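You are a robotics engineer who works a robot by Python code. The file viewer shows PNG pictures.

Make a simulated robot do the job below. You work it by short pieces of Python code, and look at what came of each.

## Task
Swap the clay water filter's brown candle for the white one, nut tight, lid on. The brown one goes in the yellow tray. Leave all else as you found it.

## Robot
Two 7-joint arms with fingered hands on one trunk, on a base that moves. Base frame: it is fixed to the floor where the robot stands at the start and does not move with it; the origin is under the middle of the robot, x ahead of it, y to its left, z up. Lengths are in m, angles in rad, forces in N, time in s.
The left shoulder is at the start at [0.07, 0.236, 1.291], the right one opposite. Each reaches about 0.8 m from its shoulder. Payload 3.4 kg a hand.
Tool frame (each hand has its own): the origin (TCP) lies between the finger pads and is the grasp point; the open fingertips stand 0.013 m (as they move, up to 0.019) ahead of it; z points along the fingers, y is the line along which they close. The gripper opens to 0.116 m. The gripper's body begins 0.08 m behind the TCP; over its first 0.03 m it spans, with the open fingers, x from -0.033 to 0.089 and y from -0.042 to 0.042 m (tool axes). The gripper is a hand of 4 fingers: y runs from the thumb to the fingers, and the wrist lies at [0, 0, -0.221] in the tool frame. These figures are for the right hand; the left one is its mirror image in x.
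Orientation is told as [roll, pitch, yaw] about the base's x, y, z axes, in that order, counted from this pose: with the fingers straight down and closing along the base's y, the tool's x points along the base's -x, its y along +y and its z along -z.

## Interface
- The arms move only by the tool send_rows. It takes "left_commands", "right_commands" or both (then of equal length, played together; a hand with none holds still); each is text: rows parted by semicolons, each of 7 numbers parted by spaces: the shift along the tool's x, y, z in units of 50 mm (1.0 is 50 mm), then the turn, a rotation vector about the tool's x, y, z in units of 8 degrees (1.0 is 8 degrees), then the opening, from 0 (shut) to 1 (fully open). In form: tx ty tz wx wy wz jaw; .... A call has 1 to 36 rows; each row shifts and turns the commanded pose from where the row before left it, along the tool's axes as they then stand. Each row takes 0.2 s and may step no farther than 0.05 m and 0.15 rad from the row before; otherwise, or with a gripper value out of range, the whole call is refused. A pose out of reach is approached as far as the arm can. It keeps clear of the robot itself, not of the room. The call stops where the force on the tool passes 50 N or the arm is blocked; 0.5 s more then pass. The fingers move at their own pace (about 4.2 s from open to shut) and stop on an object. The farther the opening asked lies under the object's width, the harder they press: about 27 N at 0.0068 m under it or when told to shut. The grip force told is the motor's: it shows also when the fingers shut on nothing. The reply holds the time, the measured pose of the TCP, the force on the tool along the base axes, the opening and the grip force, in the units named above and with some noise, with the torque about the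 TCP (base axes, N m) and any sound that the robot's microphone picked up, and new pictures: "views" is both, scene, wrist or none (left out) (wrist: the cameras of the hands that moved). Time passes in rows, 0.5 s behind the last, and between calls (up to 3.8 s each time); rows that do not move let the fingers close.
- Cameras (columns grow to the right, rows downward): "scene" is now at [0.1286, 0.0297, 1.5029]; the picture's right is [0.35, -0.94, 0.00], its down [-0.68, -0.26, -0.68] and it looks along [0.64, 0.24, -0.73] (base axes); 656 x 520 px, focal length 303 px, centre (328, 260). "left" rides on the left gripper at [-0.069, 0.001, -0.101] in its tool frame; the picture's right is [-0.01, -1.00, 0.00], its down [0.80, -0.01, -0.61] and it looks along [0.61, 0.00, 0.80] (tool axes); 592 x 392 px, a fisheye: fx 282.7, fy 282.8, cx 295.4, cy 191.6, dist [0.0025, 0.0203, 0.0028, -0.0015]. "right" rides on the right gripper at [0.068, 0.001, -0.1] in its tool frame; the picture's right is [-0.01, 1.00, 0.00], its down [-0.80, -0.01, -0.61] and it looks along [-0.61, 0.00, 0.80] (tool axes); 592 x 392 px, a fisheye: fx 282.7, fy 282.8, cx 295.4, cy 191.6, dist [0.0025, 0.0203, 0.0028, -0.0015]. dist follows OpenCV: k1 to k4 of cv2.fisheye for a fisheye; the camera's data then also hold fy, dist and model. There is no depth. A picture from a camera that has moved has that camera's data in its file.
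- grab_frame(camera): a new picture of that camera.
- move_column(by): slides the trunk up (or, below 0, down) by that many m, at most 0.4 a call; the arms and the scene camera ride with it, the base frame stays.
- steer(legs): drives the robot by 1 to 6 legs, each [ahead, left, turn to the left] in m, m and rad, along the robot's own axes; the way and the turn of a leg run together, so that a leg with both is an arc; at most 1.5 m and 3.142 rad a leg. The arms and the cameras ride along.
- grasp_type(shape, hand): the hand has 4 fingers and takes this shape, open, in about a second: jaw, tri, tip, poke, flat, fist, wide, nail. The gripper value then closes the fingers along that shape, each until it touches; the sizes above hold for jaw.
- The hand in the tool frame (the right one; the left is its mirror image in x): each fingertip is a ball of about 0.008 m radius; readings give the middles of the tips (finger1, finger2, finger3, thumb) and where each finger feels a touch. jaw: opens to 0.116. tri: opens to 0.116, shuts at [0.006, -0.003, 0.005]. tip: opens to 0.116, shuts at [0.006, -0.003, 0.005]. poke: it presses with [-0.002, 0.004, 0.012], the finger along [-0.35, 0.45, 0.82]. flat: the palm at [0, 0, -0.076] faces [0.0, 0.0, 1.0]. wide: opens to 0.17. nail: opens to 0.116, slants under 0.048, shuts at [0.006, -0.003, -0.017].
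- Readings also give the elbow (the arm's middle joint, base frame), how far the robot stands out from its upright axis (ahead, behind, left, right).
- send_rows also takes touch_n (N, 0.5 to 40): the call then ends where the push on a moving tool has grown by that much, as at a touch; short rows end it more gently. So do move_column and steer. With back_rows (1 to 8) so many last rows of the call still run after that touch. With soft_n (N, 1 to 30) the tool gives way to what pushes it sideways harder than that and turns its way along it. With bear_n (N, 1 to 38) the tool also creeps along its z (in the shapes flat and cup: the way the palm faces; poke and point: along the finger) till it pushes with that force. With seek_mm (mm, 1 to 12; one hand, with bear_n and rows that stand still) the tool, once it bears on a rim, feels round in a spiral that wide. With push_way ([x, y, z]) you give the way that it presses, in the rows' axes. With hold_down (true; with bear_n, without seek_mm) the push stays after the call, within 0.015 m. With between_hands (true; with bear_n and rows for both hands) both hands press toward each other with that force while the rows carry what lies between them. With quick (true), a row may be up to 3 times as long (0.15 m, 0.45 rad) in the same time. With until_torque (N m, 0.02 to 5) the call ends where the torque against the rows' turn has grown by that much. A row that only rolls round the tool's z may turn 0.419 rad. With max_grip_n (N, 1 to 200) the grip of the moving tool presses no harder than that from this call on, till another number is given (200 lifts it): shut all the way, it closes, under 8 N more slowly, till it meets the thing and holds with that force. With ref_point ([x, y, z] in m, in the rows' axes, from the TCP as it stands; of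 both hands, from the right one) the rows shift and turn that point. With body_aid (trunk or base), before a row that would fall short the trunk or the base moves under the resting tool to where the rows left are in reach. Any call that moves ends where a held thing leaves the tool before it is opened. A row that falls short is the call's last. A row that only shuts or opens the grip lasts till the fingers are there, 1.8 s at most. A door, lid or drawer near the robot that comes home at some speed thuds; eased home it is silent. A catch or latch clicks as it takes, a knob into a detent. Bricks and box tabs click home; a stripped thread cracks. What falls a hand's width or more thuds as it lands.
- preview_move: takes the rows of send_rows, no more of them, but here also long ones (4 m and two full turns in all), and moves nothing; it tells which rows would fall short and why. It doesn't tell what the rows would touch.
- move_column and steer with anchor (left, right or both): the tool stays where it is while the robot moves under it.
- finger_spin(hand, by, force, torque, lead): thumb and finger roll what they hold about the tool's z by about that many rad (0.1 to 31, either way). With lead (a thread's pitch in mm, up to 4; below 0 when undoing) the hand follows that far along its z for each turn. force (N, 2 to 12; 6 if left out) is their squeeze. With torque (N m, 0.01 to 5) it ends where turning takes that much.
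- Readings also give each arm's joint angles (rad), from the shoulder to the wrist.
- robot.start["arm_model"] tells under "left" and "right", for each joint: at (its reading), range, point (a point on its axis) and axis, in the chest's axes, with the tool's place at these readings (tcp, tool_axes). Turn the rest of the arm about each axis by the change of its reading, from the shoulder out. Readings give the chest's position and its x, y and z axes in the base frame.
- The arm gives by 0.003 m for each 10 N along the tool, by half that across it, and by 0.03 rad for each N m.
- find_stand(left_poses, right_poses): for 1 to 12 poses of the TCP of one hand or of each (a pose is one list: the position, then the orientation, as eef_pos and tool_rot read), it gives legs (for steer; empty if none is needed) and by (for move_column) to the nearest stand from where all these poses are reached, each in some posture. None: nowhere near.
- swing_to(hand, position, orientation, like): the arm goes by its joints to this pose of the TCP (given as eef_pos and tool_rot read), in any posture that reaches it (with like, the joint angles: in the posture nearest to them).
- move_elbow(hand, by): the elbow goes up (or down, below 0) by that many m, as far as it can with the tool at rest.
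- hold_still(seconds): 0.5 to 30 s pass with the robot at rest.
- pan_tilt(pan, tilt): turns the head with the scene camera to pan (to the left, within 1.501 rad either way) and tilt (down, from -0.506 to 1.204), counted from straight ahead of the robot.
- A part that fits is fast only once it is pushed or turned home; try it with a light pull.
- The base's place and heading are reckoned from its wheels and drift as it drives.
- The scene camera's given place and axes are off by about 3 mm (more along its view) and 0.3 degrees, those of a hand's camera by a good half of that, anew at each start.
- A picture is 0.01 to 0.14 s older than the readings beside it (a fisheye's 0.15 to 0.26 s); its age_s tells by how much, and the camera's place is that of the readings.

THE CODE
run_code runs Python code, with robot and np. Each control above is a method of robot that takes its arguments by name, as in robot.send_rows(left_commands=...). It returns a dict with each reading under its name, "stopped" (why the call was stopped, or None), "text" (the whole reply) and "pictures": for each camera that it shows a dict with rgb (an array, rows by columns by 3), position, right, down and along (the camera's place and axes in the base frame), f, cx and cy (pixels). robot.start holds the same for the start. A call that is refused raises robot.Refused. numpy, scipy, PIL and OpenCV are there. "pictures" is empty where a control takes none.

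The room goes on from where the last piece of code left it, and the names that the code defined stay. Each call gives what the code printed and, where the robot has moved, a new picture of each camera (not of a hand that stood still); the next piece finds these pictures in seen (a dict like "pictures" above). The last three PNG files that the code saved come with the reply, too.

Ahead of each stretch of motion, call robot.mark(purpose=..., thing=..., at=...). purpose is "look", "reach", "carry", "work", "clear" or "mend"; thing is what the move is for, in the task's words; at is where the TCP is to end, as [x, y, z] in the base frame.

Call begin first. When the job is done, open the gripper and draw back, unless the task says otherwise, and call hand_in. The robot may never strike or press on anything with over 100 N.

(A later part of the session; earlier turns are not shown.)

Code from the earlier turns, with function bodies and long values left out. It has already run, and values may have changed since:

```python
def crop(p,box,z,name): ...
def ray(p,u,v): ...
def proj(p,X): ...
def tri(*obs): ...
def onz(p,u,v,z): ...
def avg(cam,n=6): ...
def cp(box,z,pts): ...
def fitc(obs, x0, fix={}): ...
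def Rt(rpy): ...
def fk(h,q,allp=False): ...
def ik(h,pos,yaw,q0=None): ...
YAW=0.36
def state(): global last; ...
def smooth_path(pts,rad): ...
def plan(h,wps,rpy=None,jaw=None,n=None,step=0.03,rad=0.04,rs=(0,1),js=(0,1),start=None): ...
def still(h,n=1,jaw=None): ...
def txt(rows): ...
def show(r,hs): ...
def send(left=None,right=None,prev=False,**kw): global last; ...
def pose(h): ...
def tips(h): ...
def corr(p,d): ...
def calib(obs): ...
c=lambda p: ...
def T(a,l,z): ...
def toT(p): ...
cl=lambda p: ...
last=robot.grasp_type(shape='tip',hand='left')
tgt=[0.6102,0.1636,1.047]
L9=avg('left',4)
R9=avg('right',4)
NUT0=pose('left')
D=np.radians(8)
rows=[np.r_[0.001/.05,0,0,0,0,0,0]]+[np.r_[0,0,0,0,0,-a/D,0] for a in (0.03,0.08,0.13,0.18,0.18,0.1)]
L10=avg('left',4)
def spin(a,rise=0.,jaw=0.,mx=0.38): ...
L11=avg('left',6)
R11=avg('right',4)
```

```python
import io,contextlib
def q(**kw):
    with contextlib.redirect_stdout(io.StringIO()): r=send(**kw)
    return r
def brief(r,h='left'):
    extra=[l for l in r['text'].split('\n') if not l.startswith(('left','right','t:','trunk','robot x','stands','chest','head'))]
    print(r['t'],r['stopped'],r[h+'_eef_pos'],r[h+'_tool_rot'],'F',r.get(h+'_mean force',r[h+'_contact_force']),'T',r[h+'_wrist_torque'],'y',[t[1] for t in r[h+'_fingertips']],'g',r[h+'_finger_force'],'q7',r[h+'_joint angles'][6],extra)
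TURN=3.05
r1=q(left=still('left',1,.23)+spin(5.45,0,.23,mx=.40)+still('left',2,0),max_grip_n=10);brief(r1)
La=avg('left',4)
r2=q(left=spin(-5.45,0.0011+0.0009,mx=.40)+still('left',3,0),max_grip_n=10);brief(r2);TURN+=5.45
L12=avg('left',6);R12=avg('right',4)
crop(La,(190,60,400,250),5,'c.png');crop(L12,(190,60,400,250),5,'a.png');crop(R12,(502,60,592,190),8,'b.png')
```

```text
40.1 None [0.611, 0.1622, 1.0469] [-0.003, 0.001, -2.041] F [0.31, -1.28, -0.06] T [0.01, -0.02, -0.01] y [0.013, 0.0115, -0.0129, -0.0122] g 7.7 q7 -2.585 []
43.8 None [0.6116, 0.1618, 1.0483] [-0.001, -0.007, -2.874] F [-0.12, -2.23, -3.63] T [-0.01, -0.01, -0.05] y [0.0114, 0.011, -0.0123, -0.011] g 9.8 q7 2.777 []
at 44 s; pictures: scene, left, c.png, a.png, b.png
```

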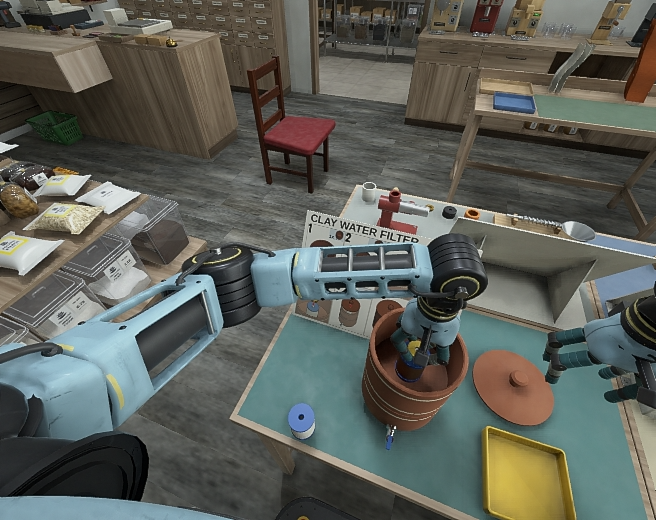

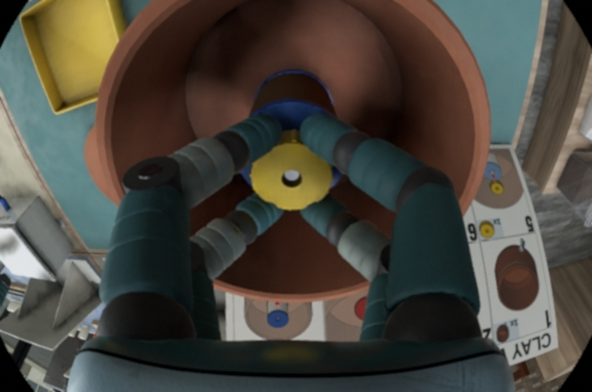

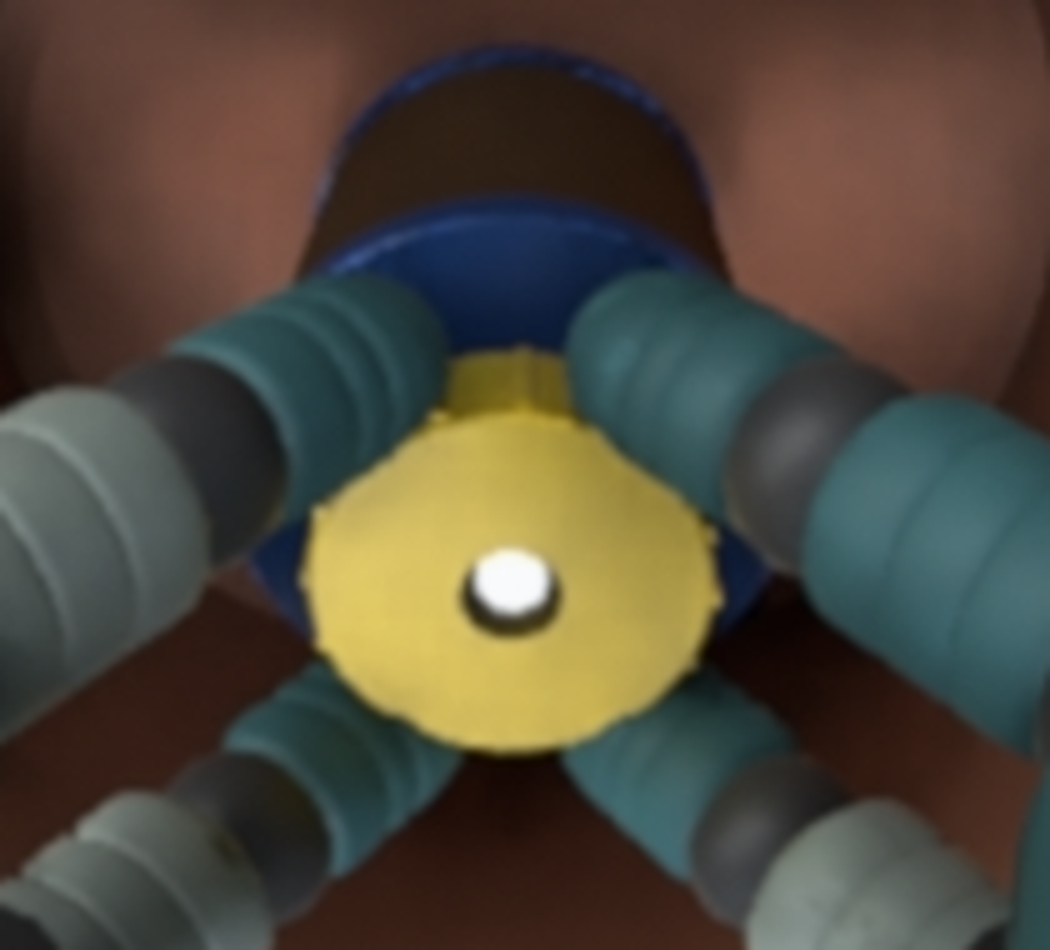

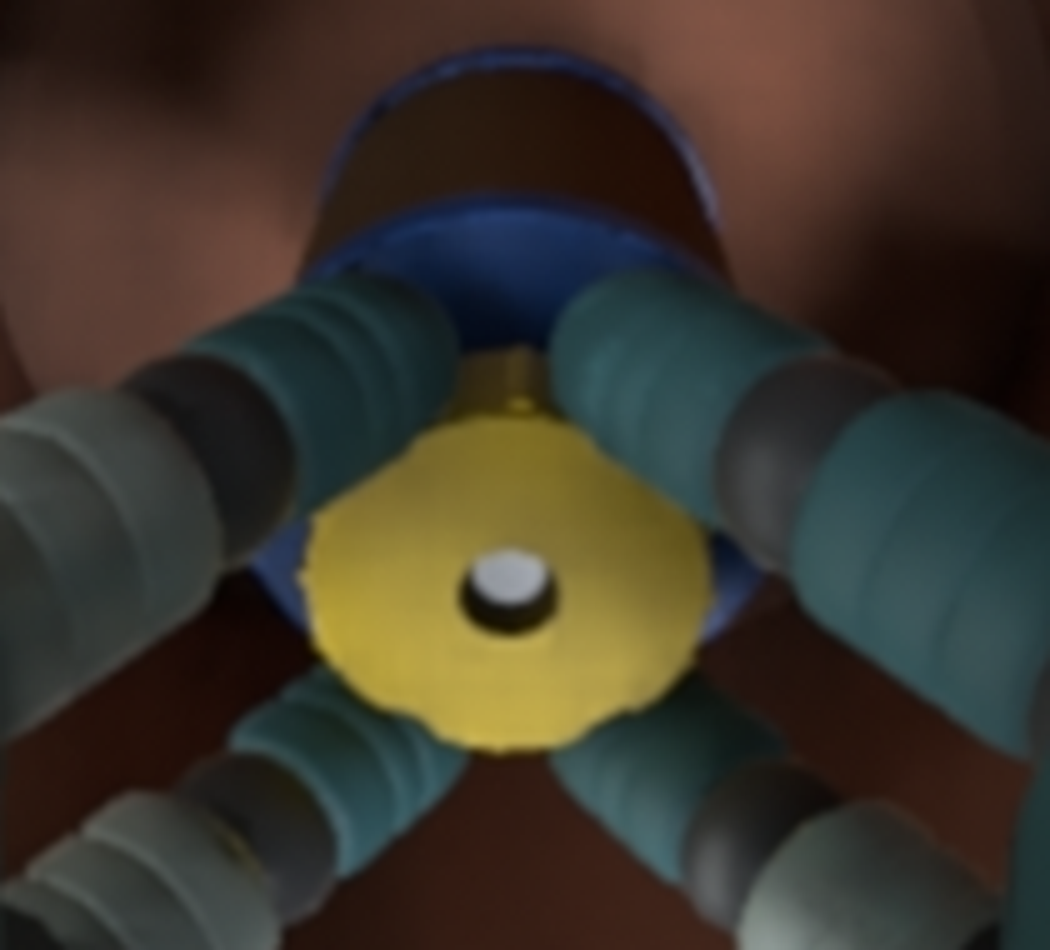

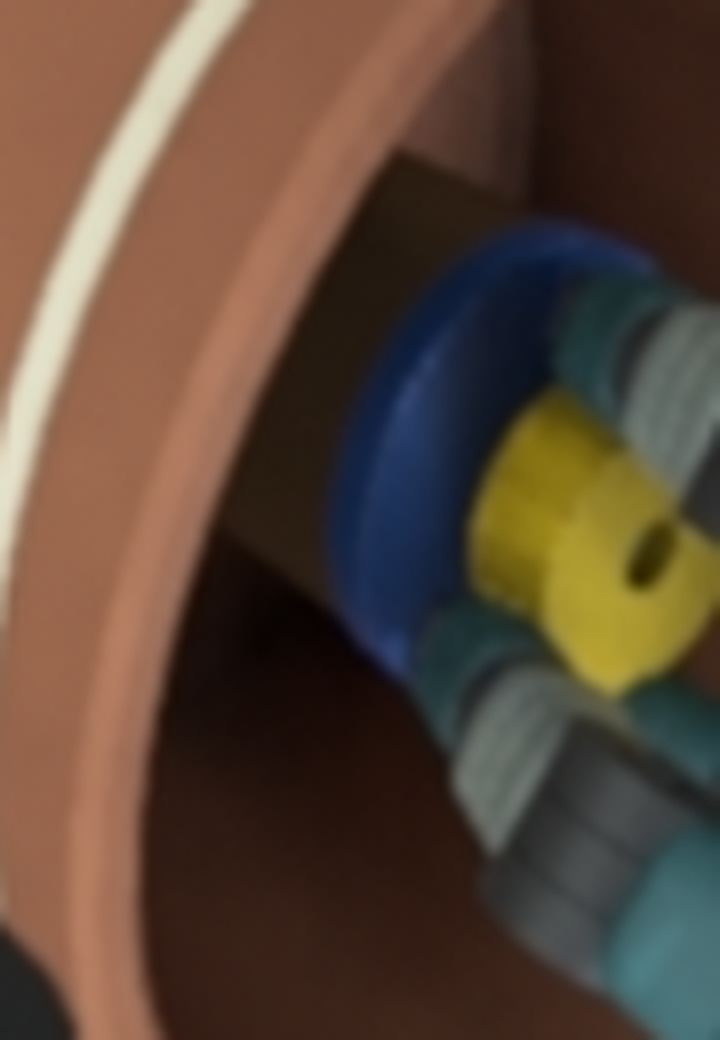

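```python
def undo(n):
    global TURN
    for i in range(n):
        r1=q(left=still('left',1,.23)+spin(5.45,-0.0009,.23,mx=.40)+still('left',2,0),max_grip_n=10);brief(r1)
        if r1['stopped'] or min(abs(t[1]) for t in r1['left_fingertips'])<0.008:return
        r2=q(left=spin(-5.45,0.0011+0.0009,mx=.40)+still('left',3,0),max_grip_n=10);brief(r2);TURN+=5.45
        if r2['stopped'] or r2['left_mean force'][2]>-1.5:return
undo(3);print(TURN/2/np.pi)
L13=avg('left',6);R13=avg('right',4)
crop(L13,(190,60,400,250),5,'a.png');crop(R13,(502,60,592,190),8,'b.png')
```

```text
51.0 None [0.611, 0.1611, 1.0474] [-0.004, 0.003, -2.04] F [0.22, 0.14, -0.15] T [0.01, -0.02, 0.04] y [0.0131, 0.013, -0.0124, -0.0117] g 8.8 q7 -2.581 []
54.8 None [0.6102, 0.1621, 1.0492] [0.002, -0.003, -2.87] F [0.14, -2.58, 0.04] T [0.03, -0.01, 0.0] y [0.012, 0.012, -0.0108, -0.0116] g 9.3 q7 2.782 []
2.2202114561319397
at 55 s; pictures: scene, a.png, b.png
```

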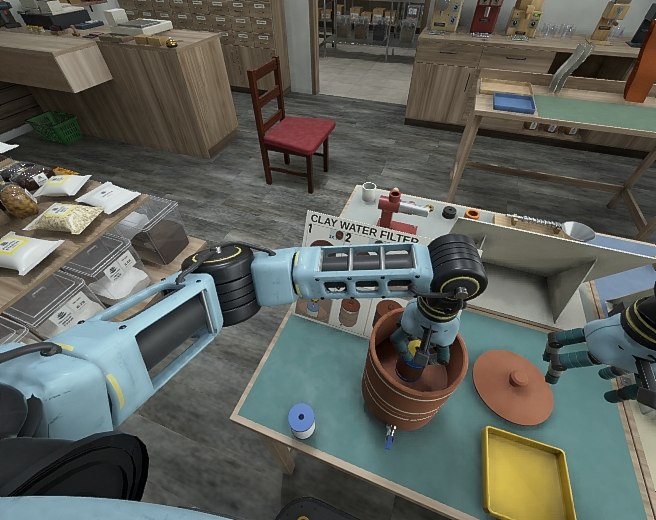

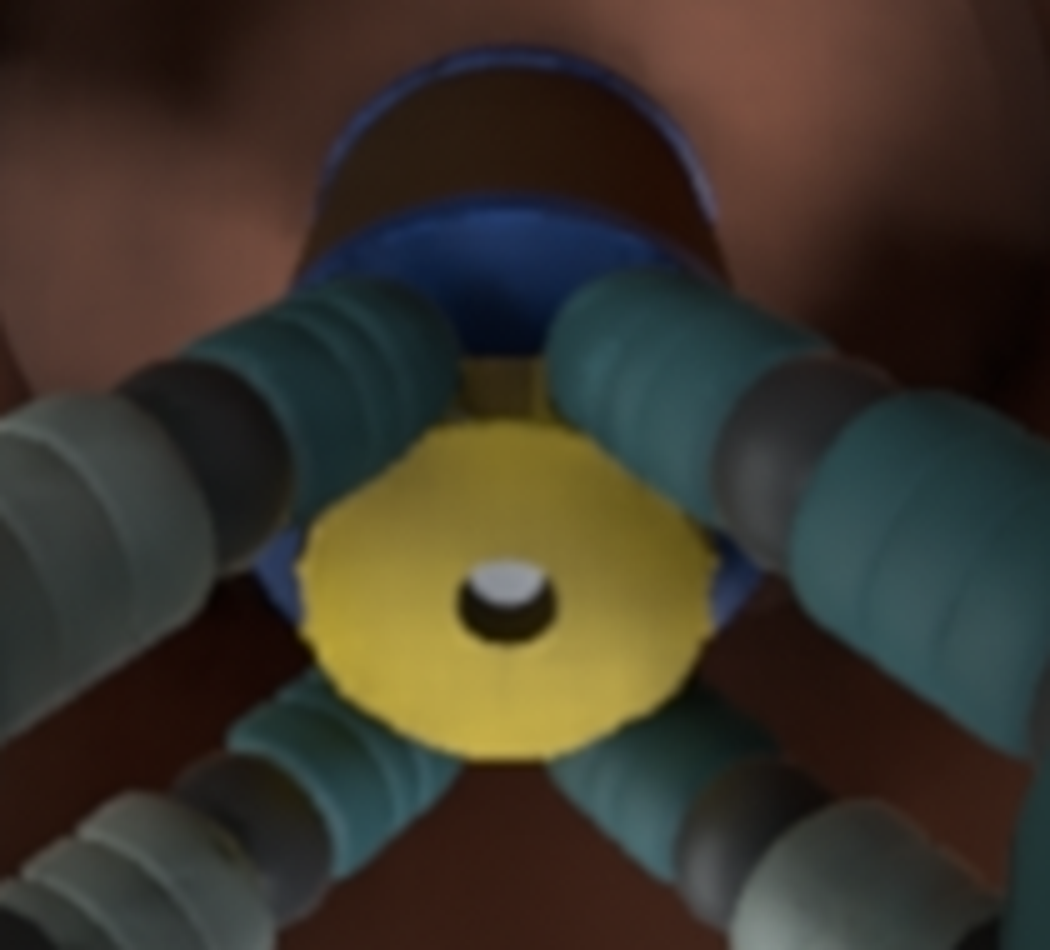

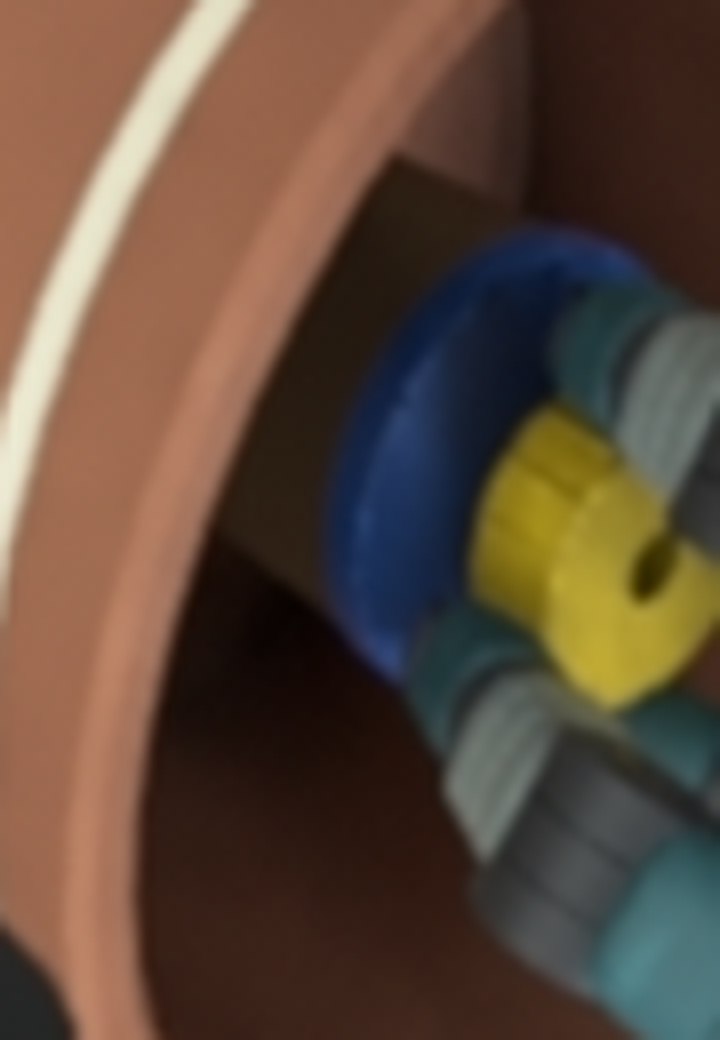

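```python
r_=q(left=[np.r_[0,0,-0.001/.05,0,0,0,0]]*3+still('left',3,0),touch_n=4);brief(r_)
L14=avg('left',6)
crop(L14,(190,60,400,250),5,'a.png')
```

```text
56.2 stopped in row 5 (left hand): the force on the tool changed by as much as was asked; the commanded pose now lies on the row's line, as far along as the tool got [0.6101, 0.162, 1.0492] [-0.002, -0.002, -2.874] F [-0.84, -2.01, -3.87] T [0.0, -0.03, -0.03] y [0.012, 0.012, -0.0108, -0.0116] g 10.0 q7 2.782 ["stopped in row 5 (left hand): the force on the tool changed by as much as was asked; the commanded pose now lies on the row's line, as far along as the tool got"]
at 56 s; pictures: scene, a.png
```

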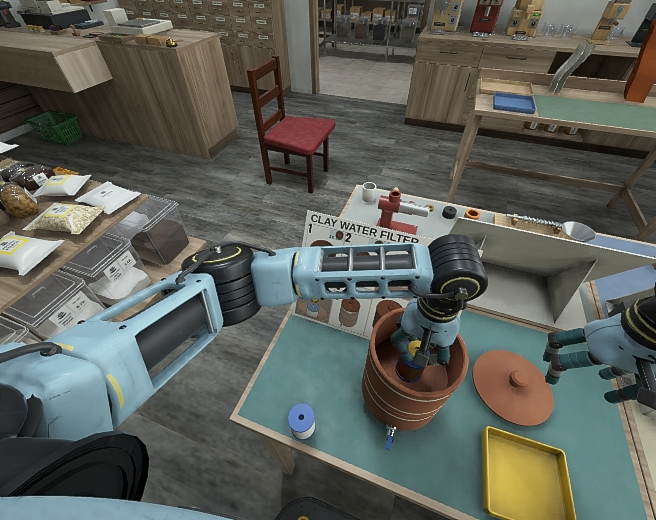

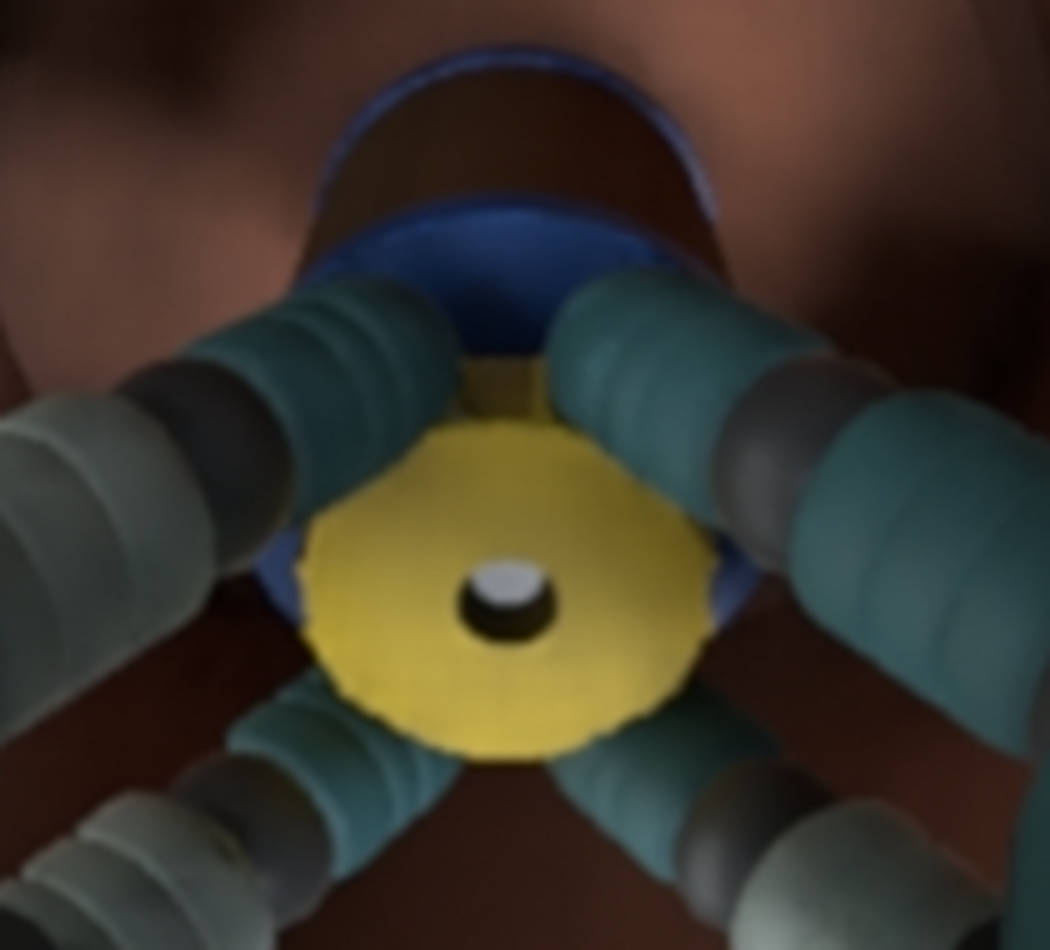

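```python
ZERR=0.0
def undo(n):
    global TURN,ZERR
    for i in range(n):
        r1=q(left=still('left',1,.23)+spin(5.45,-0.0019-0.7*ZERR,.23,mx=.40)+still('left',2,0),max_grip_n=10);brief(r1)
        ZERR=r1['left_eef_pos'][2]-(1.0458+0.0015*TURN/2/np.pi)
        if r1['stopped'] or min(abs(t[1]) for t in r1['left_fingertips'])<0.008:return
        r2=q(left=spin(-5.45,0.0013+0.0019,mx=.40)+still('left',3,0),max_grip_n=10);brief(r2);TURN+=5.45
        if r2['stopped'] or r2['left_mean force'][2]>-1.2:return
undo(3);print(TURN/2/np.pi)
L13=avg('left',6);R13=avg('right',4)
crop(L13,(190,60,400,250),5,'a.png');crop(R13,(502,60,592,190),8,'b.png')
```

```text
61.9 None [0.61, 0.1613, 1.0461] [-0.003, 0.0, -2.043] F [0.04, 0.14, -0.28] T [0.01, 0.01, -0.03] y [0.0127, 0.012, -0.0133, -0.0117] g 9.8 q7 -2.583 []
65.6 None [0.6108, 0.1608, 1.0474] [0.0, -0.005, -2.874] F [1.0, -1.11, -1.46] T [-0.01, -0.05, 0.0] y [0.0125, 0.012, -0.0133, -0.0117] g 10.2 q7 2.786 []
71.2 None [0.6109, 0.1603, 1.048] [-0.001, -0.002, -2.043] F [1.42, -0.05, -0.2] T [-0.02, -0.01, -0.04] y [0.0105, 0.012, -0.0114, -0.0105] g 9.9 q7 -2.583 []
74.9 None [0.6111, 0.1614, 1.0524] [0.0, -0.003, -2.873] F [0.69, -1.7, -3.67] T [-0.03, 0.0, -0.03] y [0.0105, 0.012, -0.0114, -0.0105] g 9.7 q7 2.794 []
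81.8 None [0.6105, 0.1616, 1.0524] [0.0, 0.001, -2.04] F [-0.99, -0.42, -0.22] T [0.04, 0.01, 0.0] y [0.0132, 0.0138, -0.0114, -0.0113] g 8.6 q7 -2.58 []
86.0 None [0.6096, 0.161, 1.0546] [-0.001, -0.006, -2.871] F [0.95, 0.33, -0.03] T [-0.03, -0.03, 0.01] y [0.0118, 0.0118, -0.0108, -0.0081] g 10.3 q7 2.805 []
4.822394775684429
at 86 s; pictures: scene, left, a.png, b.png
```

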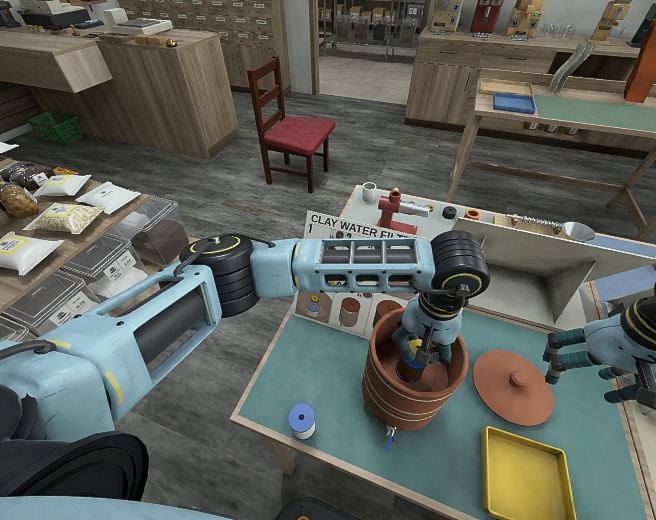

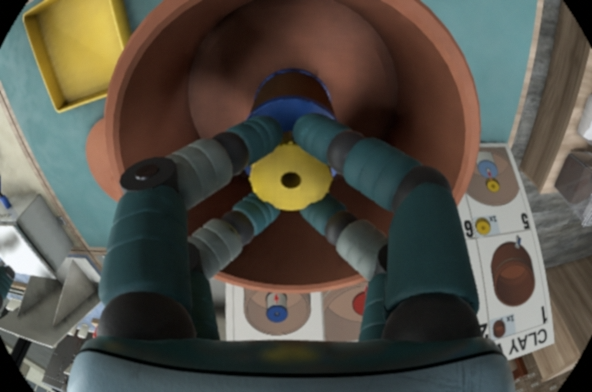

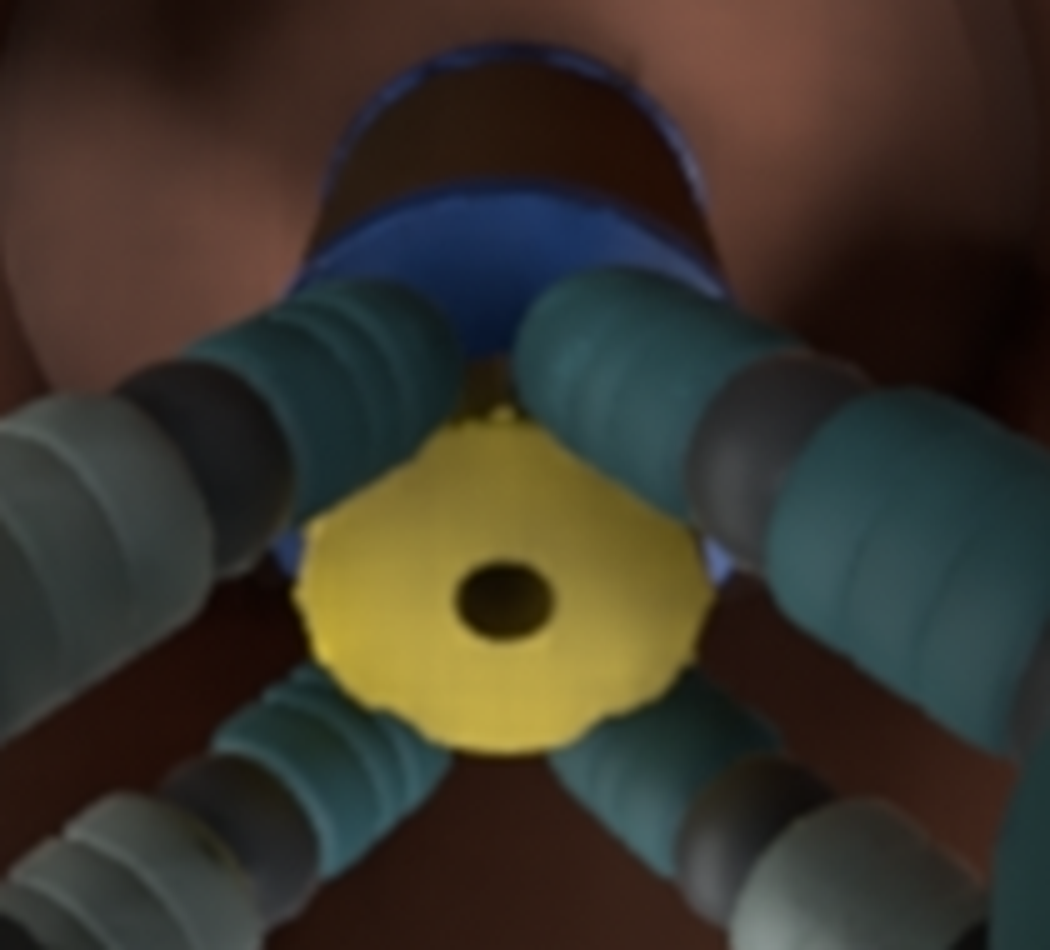

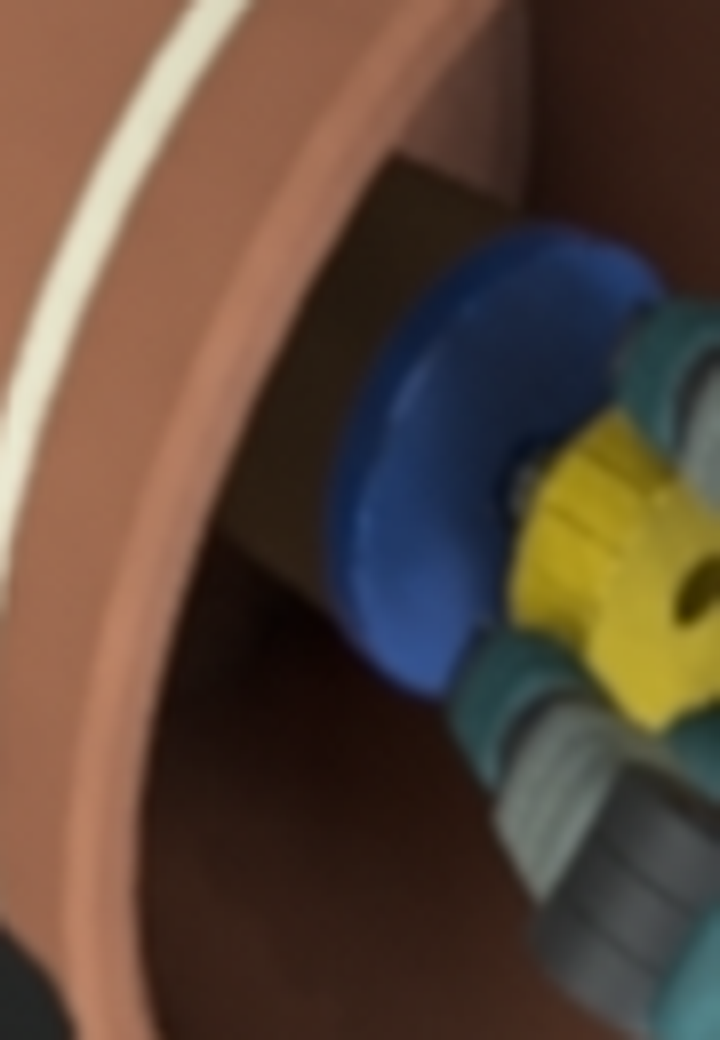

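```python
NUT_OFF=pose('left');rOFF=last;L_OFF=L13;R_OFF=R13;S_OFF=avg('scene',4)
robot.mark(purpose="work",thing="nut",at=(NUT_OFF[0]+[0,0,.02]).tolist())
r_=q(left=[np.r_[0,0,-d/50,0,0,0,0] for d in (1,1,1,1,1,1,2,3,4,5)],touch_n=4);brief(r_)
L14=avg('left',6);R14=avg('right',4)
crop(L14,(190,60,400,250),5,'a.png');crop(R14,(502,60,592,190),8,'b.png')
```

```text
88.5 None [0.6107, 0.1617, 1.0763] [-0.001, -0.006, -2.873] F [0.2, -0.6, -1.1] T [0.0, 0.03, -0.01] y [0.0118, 0.0118, -0.0108, -0.0081] g 9.7 q7 2.815 []
at 88 s; pictures: scene, left, a.png, b.png
```

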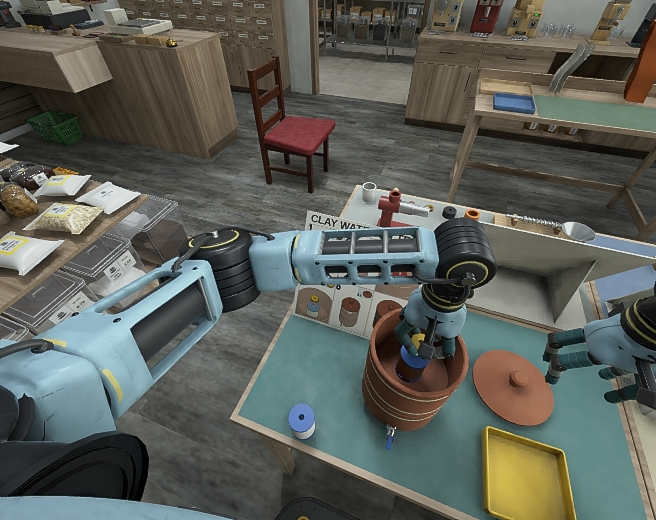

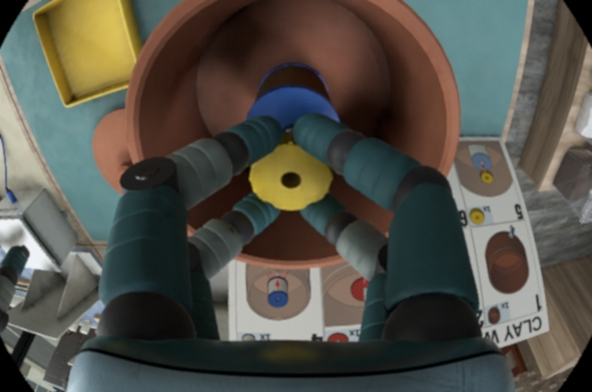

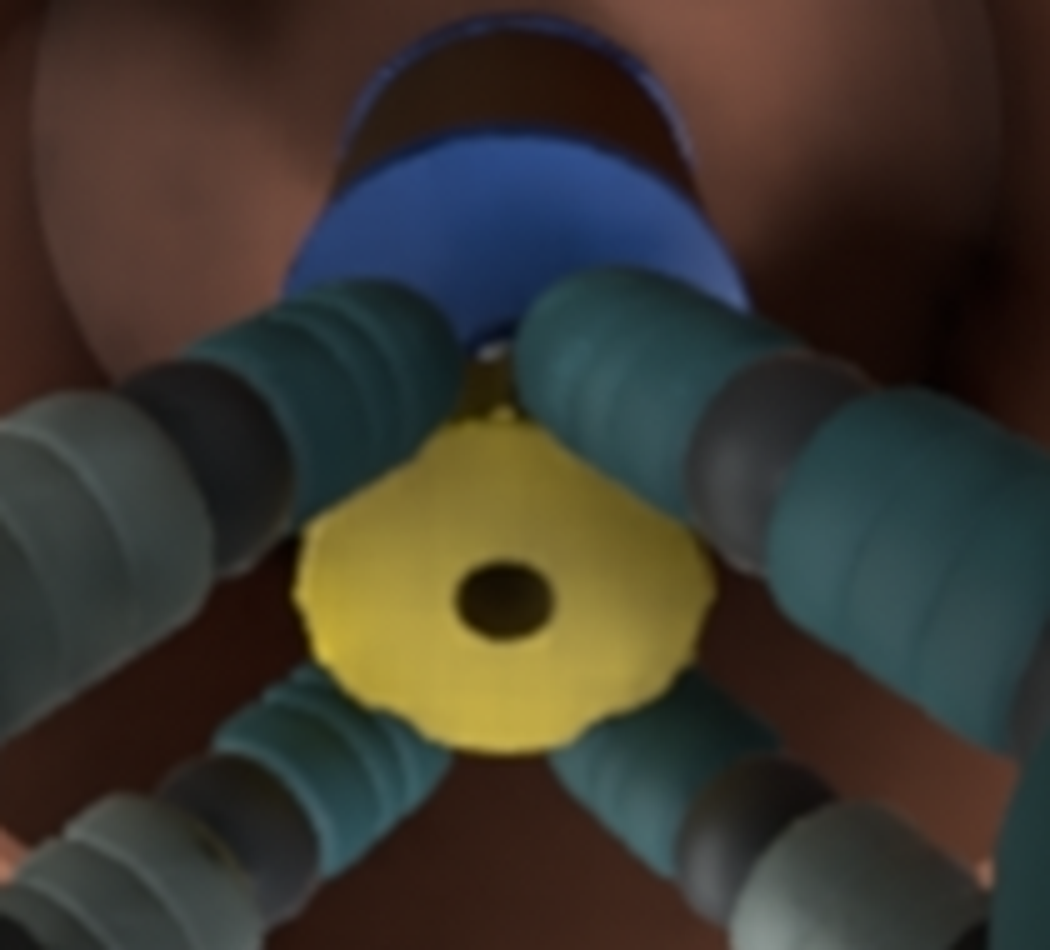

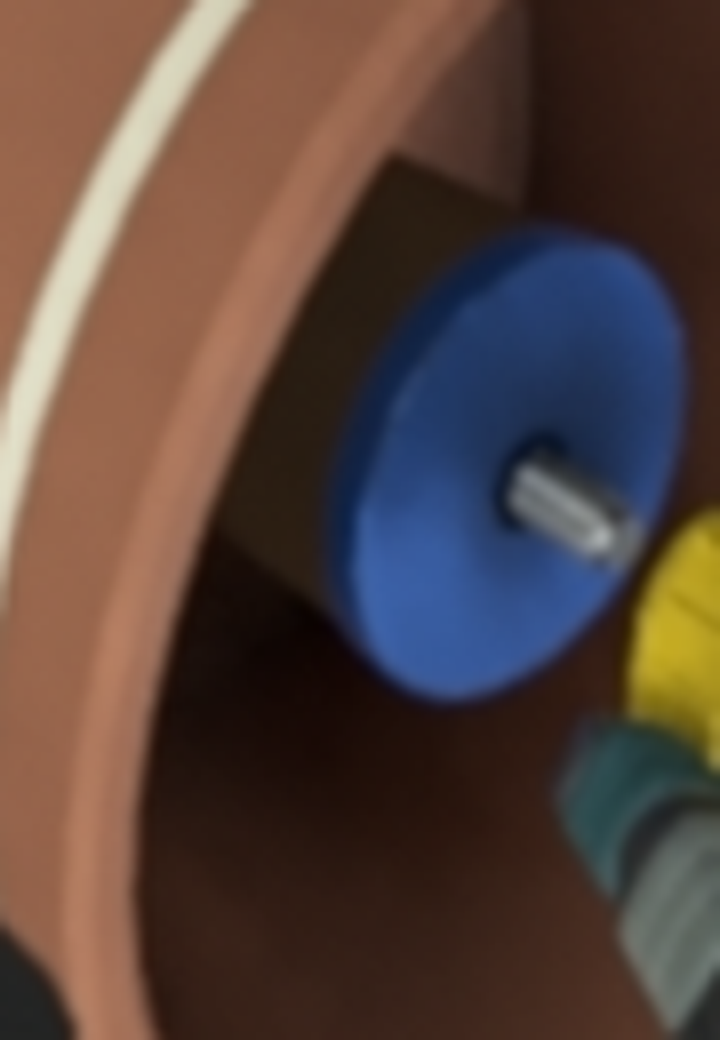

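```python
NUT_UP=pose('left');L_UP=L14;R_UP=R14;S_UP=avg('scene',4)
def camat(pic,pose0,p,R):
    p0,Rr0=pose0;M=R@Rr0.T;qq=dict(pic)
    qq['position']=p+M@(pic['position']-p0)
    for k in ('right','down','along'):qq[k]=M@pic[k]
    return qq
for a,l,z,dl in [(.66,.27,1.16,0.3),(.66,.27,1.16,0.5),(.64,.28,1.18,0.2),(.64,.28,1.18,0.4),(.66,.27,1.20,0.4)]:
    cam=camat(L14,NUT_UP,T(a,l,z),Rt([0,0,-2.873-dl]))
    print(a,l,z,dl,proj(cam,[[.61,.162,1.046],[.61,.162,1.12],[.416,.28,.89]]).round().tolist())
ll=plan('left',[NUT_UP[0]+[0,0,.06],T(.66,.27,1.17)],[0,0,-2.873-.35],n=16)
rr=still('right',4)+plan('right',[[.6115,.1625,1.125],[.6115,.1625,1.085]],[0,0,YAW],jaw=.55,n=12,rad=.03)
send(left=ll,right=rr,prev=True);
```

```text
0.66 0.27 1.16 0.3 [[46.0, 190.0], [12.0, 230.0], [137.0, -1.0]]
0.66 0.27 1.16 0.5 [[79.0, 227.0], [51.0, 268.0], [132.0, 32.0]]
0.64 0.28 1.18 0.2 [[46.0, 175.0], [12.0, 211.0], [149.0, -1.0]]
0.64 0.28 1.18 0.4 [[77.0, 212.0], [49.0, 251.0], [143.0, 29.0]]
0.66 0.27 1.2 0.4 [[77.0, 191.0], [48.0, 227.0], [147.0, 13.0]]
every row is in reach
left fingertips at the last pose, as now bent (base frame): [[0.501, 0.476, 1.165], [0.539, 0.472, 1.165], [0.54, 0.496, 1.165], [0.501, 0.496, 1.165]]
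right fingertips at the last pose, as now bent (base frame): [[0.58, 0.192, 1.08], [0.615, 0.206, 1.081], [0.643, 0.132, 1.08], [0.608, 0.12, 1.081]]
at 88 s; pictures: scene
```

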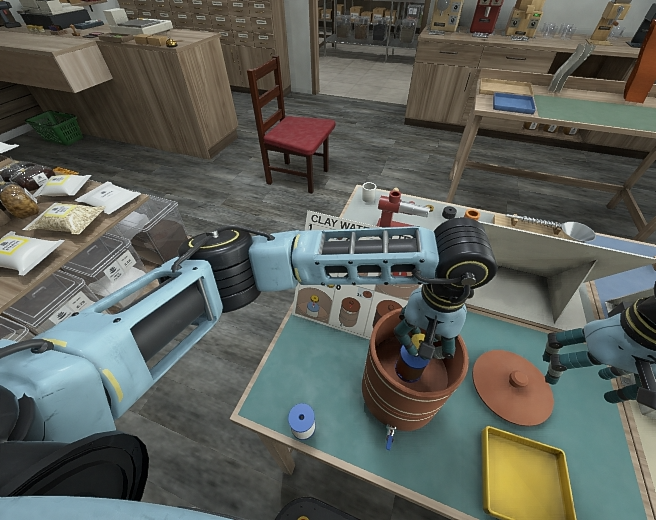

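```python
robot.mark(purpose="reach",thing="brown candle",at=[.6115,.1625,1.085])
ll=plan('left',[NUT_UP[0]+[0,0,.06],T(.66,.27,1.17)],[0,0,-2.873-.3],n=16)
send(left=ll,right=rr)
R15=avg('right');L15=avg('left');S15=avg('scene');r15=last
crop(R15,(190,40,400,230),5,'a.png');crop(L15,(0,120,120,260),8,'b.png');crop(S15,(360,295,480,415),8,'c.png')
```

```text
t 93.1 stopped: None
  left_eef_pos: [0.5215, 0.4868, 1.1683]
  left_tool_rot: [0.003, 0.002, 3.114]
  left_contact_force: [0.8, -0.2, 0.3]
  left_wrist_torque: [-0.02, 0.02, -0.02]
  left_gripper_width: 0.0109
  left_finger_force: 9.9
  left_shape: tip
  left_fingertips: [[-0.0191, 0.0118, 0.0023], [0.0195, 0.0118, 0.0041], [0.0194, -0.0108, 0.0033], [-0.0197, -0.0081, 0.0028]]
  left_touch: [[-0.0141, 0.0077, 0.0031], [0.0146, 0.0108, 0.0033], [0.0144, -0.008, 0.004], [-0.0151, -0.0062, 0.0037]]
  left_joint angles: [1.326, 1.126, -1.159, 1.859, -1.618, 1.778, 1.888]
  left_elbow: [0.2267, 0.5591, 1.3303]
  right_eef_pos: [0.611, 0.1628, 1.0842]
  right_tool_rot: [-0.002, -0.002, 0.361]
  right_contact_force: [-0.8, 0.6, 0.3]
  right_wrist_torque: [0.01, -0.04, -0.01]
  right_gripper_width: 0.0621
  right_finger_force: 0.1
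  right_shape: jaw
  right_fingertips: [[0.0194, 0.0397, 0.0026], [-0.0182, 0.0388, 0.0041], [-0.0191, -0.0401, 0.0046], [0.0184, -0.0392, 0.0034]]
  right_joint angles: [1.293, 0.417, -1.408, 1.772, 1.326, -1.667, -0.248]
  right_elbow: [0.6134, -0.1444, 1.2831]
  left joints allow a turn about the tool's z of: [4.887, -1.047]
  right joints allow a turn about the tool's z of: [3.316, -2.793]
  chest position: [0.2021, 0.046, 1.3524]
at 93 s; pictures: scene, right, left, a.png, b.png, c.png
```

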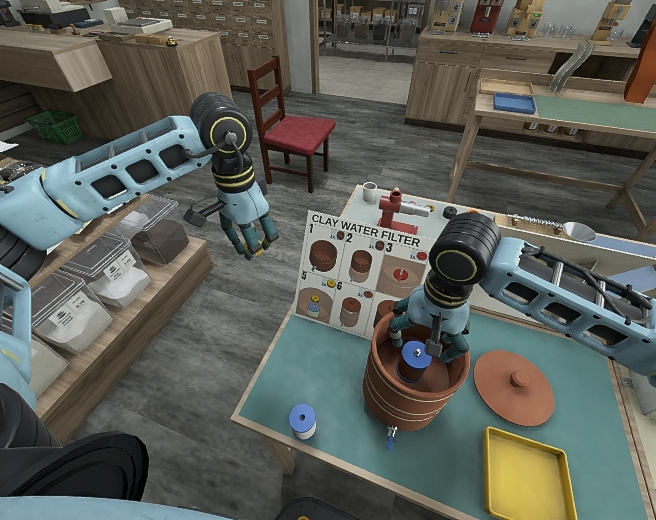

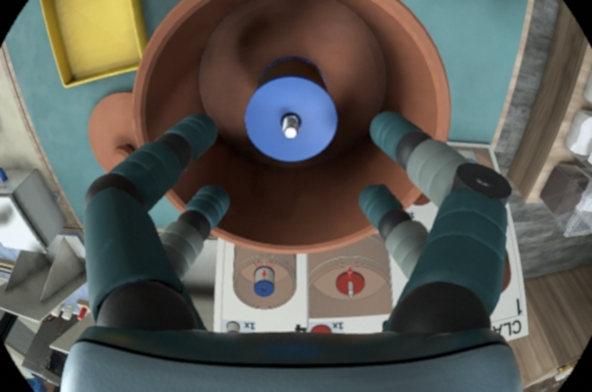

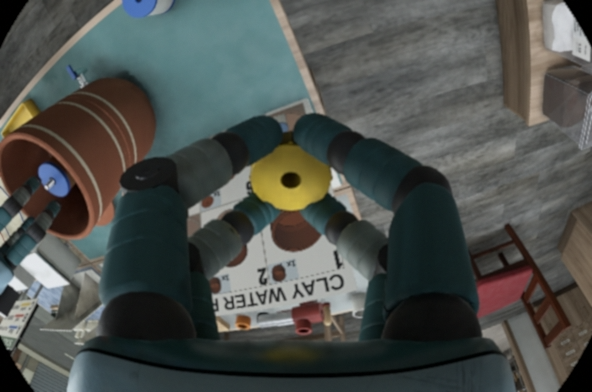

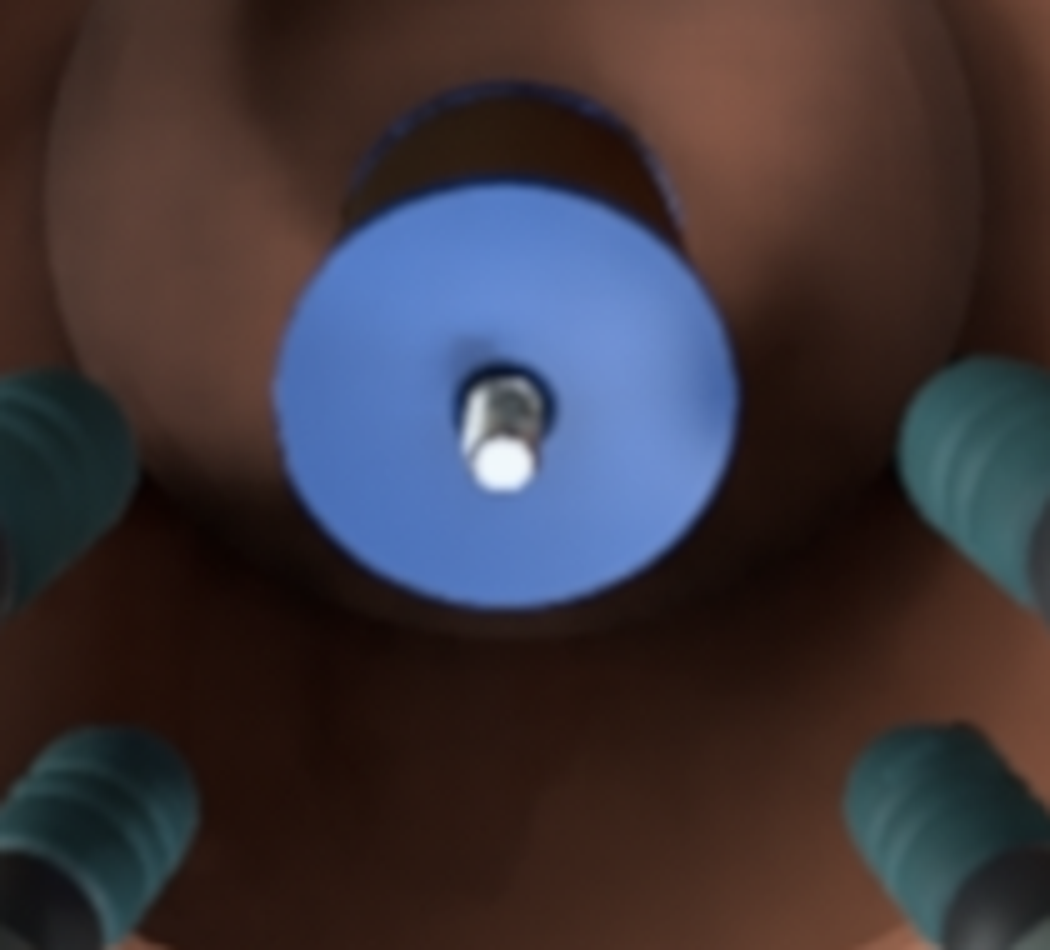

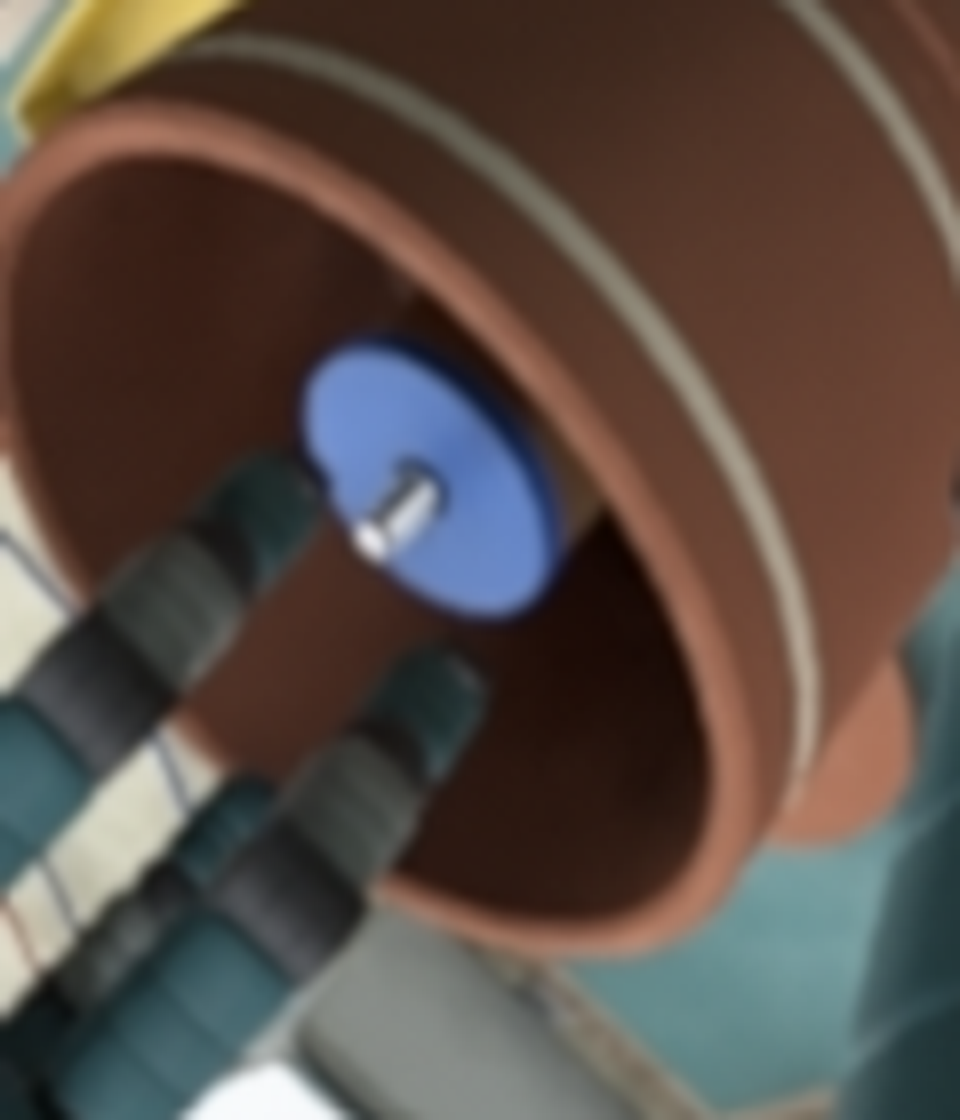

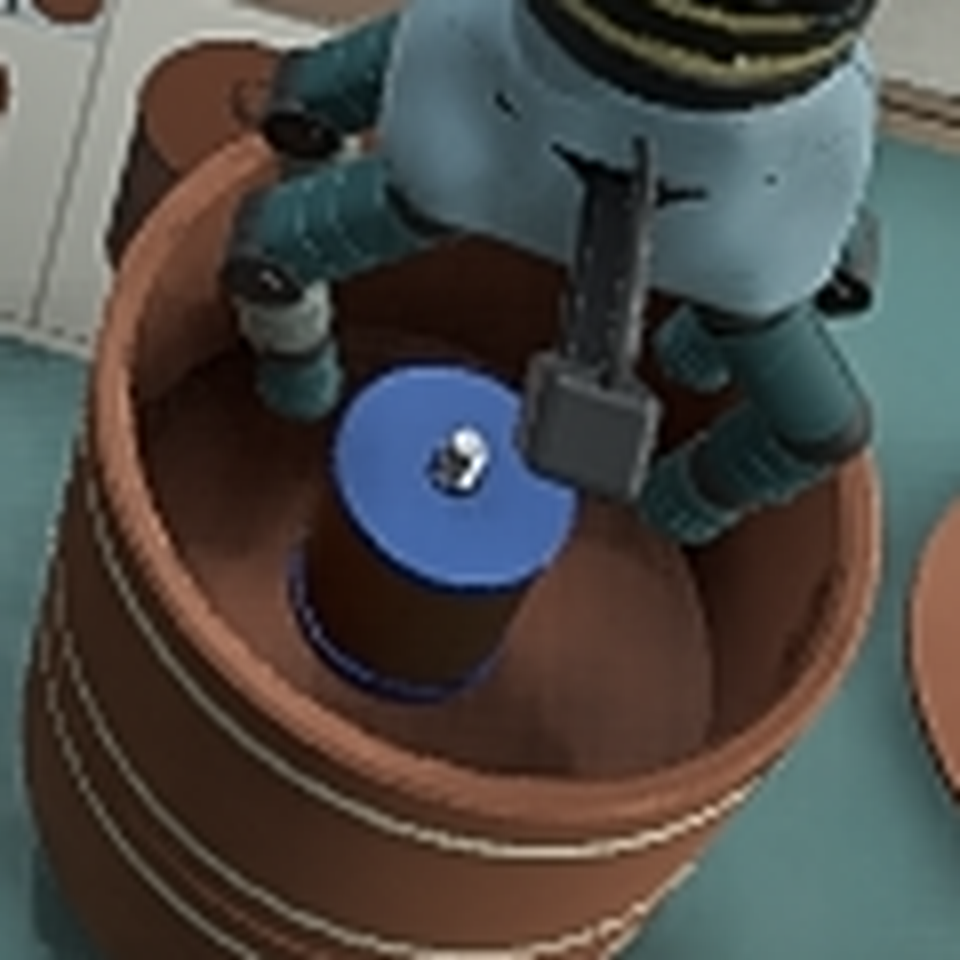

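```python
b=(190,40)
cR15=cp(b,5,[(273,400),(300,295),(380,212),(505,180),(630,212),(712,295),(738,400),(705,510),(620,582),(505,608),(390,580),(305,505)])
for z in (1.027,1.03,1.033):print(fitc([(c(R15),cR15)],[.61,.16,1.03,.03],{2:z}))
print(onz(c(R15),*cp(b,5,[(503,466)])[0],1.046))
print(tri((c(R15),*cp(b,5,[(503,466)])[0]),(cl(L15),*cp((0,120),8,[(370,542)])[0])))
p,R=pose('right')
def intool(pic,u,v,x):
    o,d=ray(pic,u,v);o=R.T@(o-p);d=R.T@d;return o+d*(x-o[0])/d[0]
print('knuckle centre',intool(c(R15),484,181,.031),'edge',intool(c(R15),512,188,.031),intool(c(R15),85,200,.02))
crop(R15,(340,90,530,280),5,'a.png')
```

```text
(array([0.6123, 0.1623, 1.027 , 0.0286]), np.float64(0.0002504126247535911))
(array([0.6111, 0.1619, 1.03  , 0.028 ]), np.float64(0.00024569949337698016))
(array([0.6098, 0.1616, 1.033 , 0.0275]), np.float64(0.00024098636411413327))
[0.6111 0.162  1.046 ]
(array([0.6101, 0.1616, 1.0493]), [0.0004, 0.0004])
knuckle centre [ 0.031   0.051  -0.0513] edge [ 0.031   0.059  -0.0543] [ 0.02   -0.0654 -0.0448]
at 93 s; pictures: a.png
```

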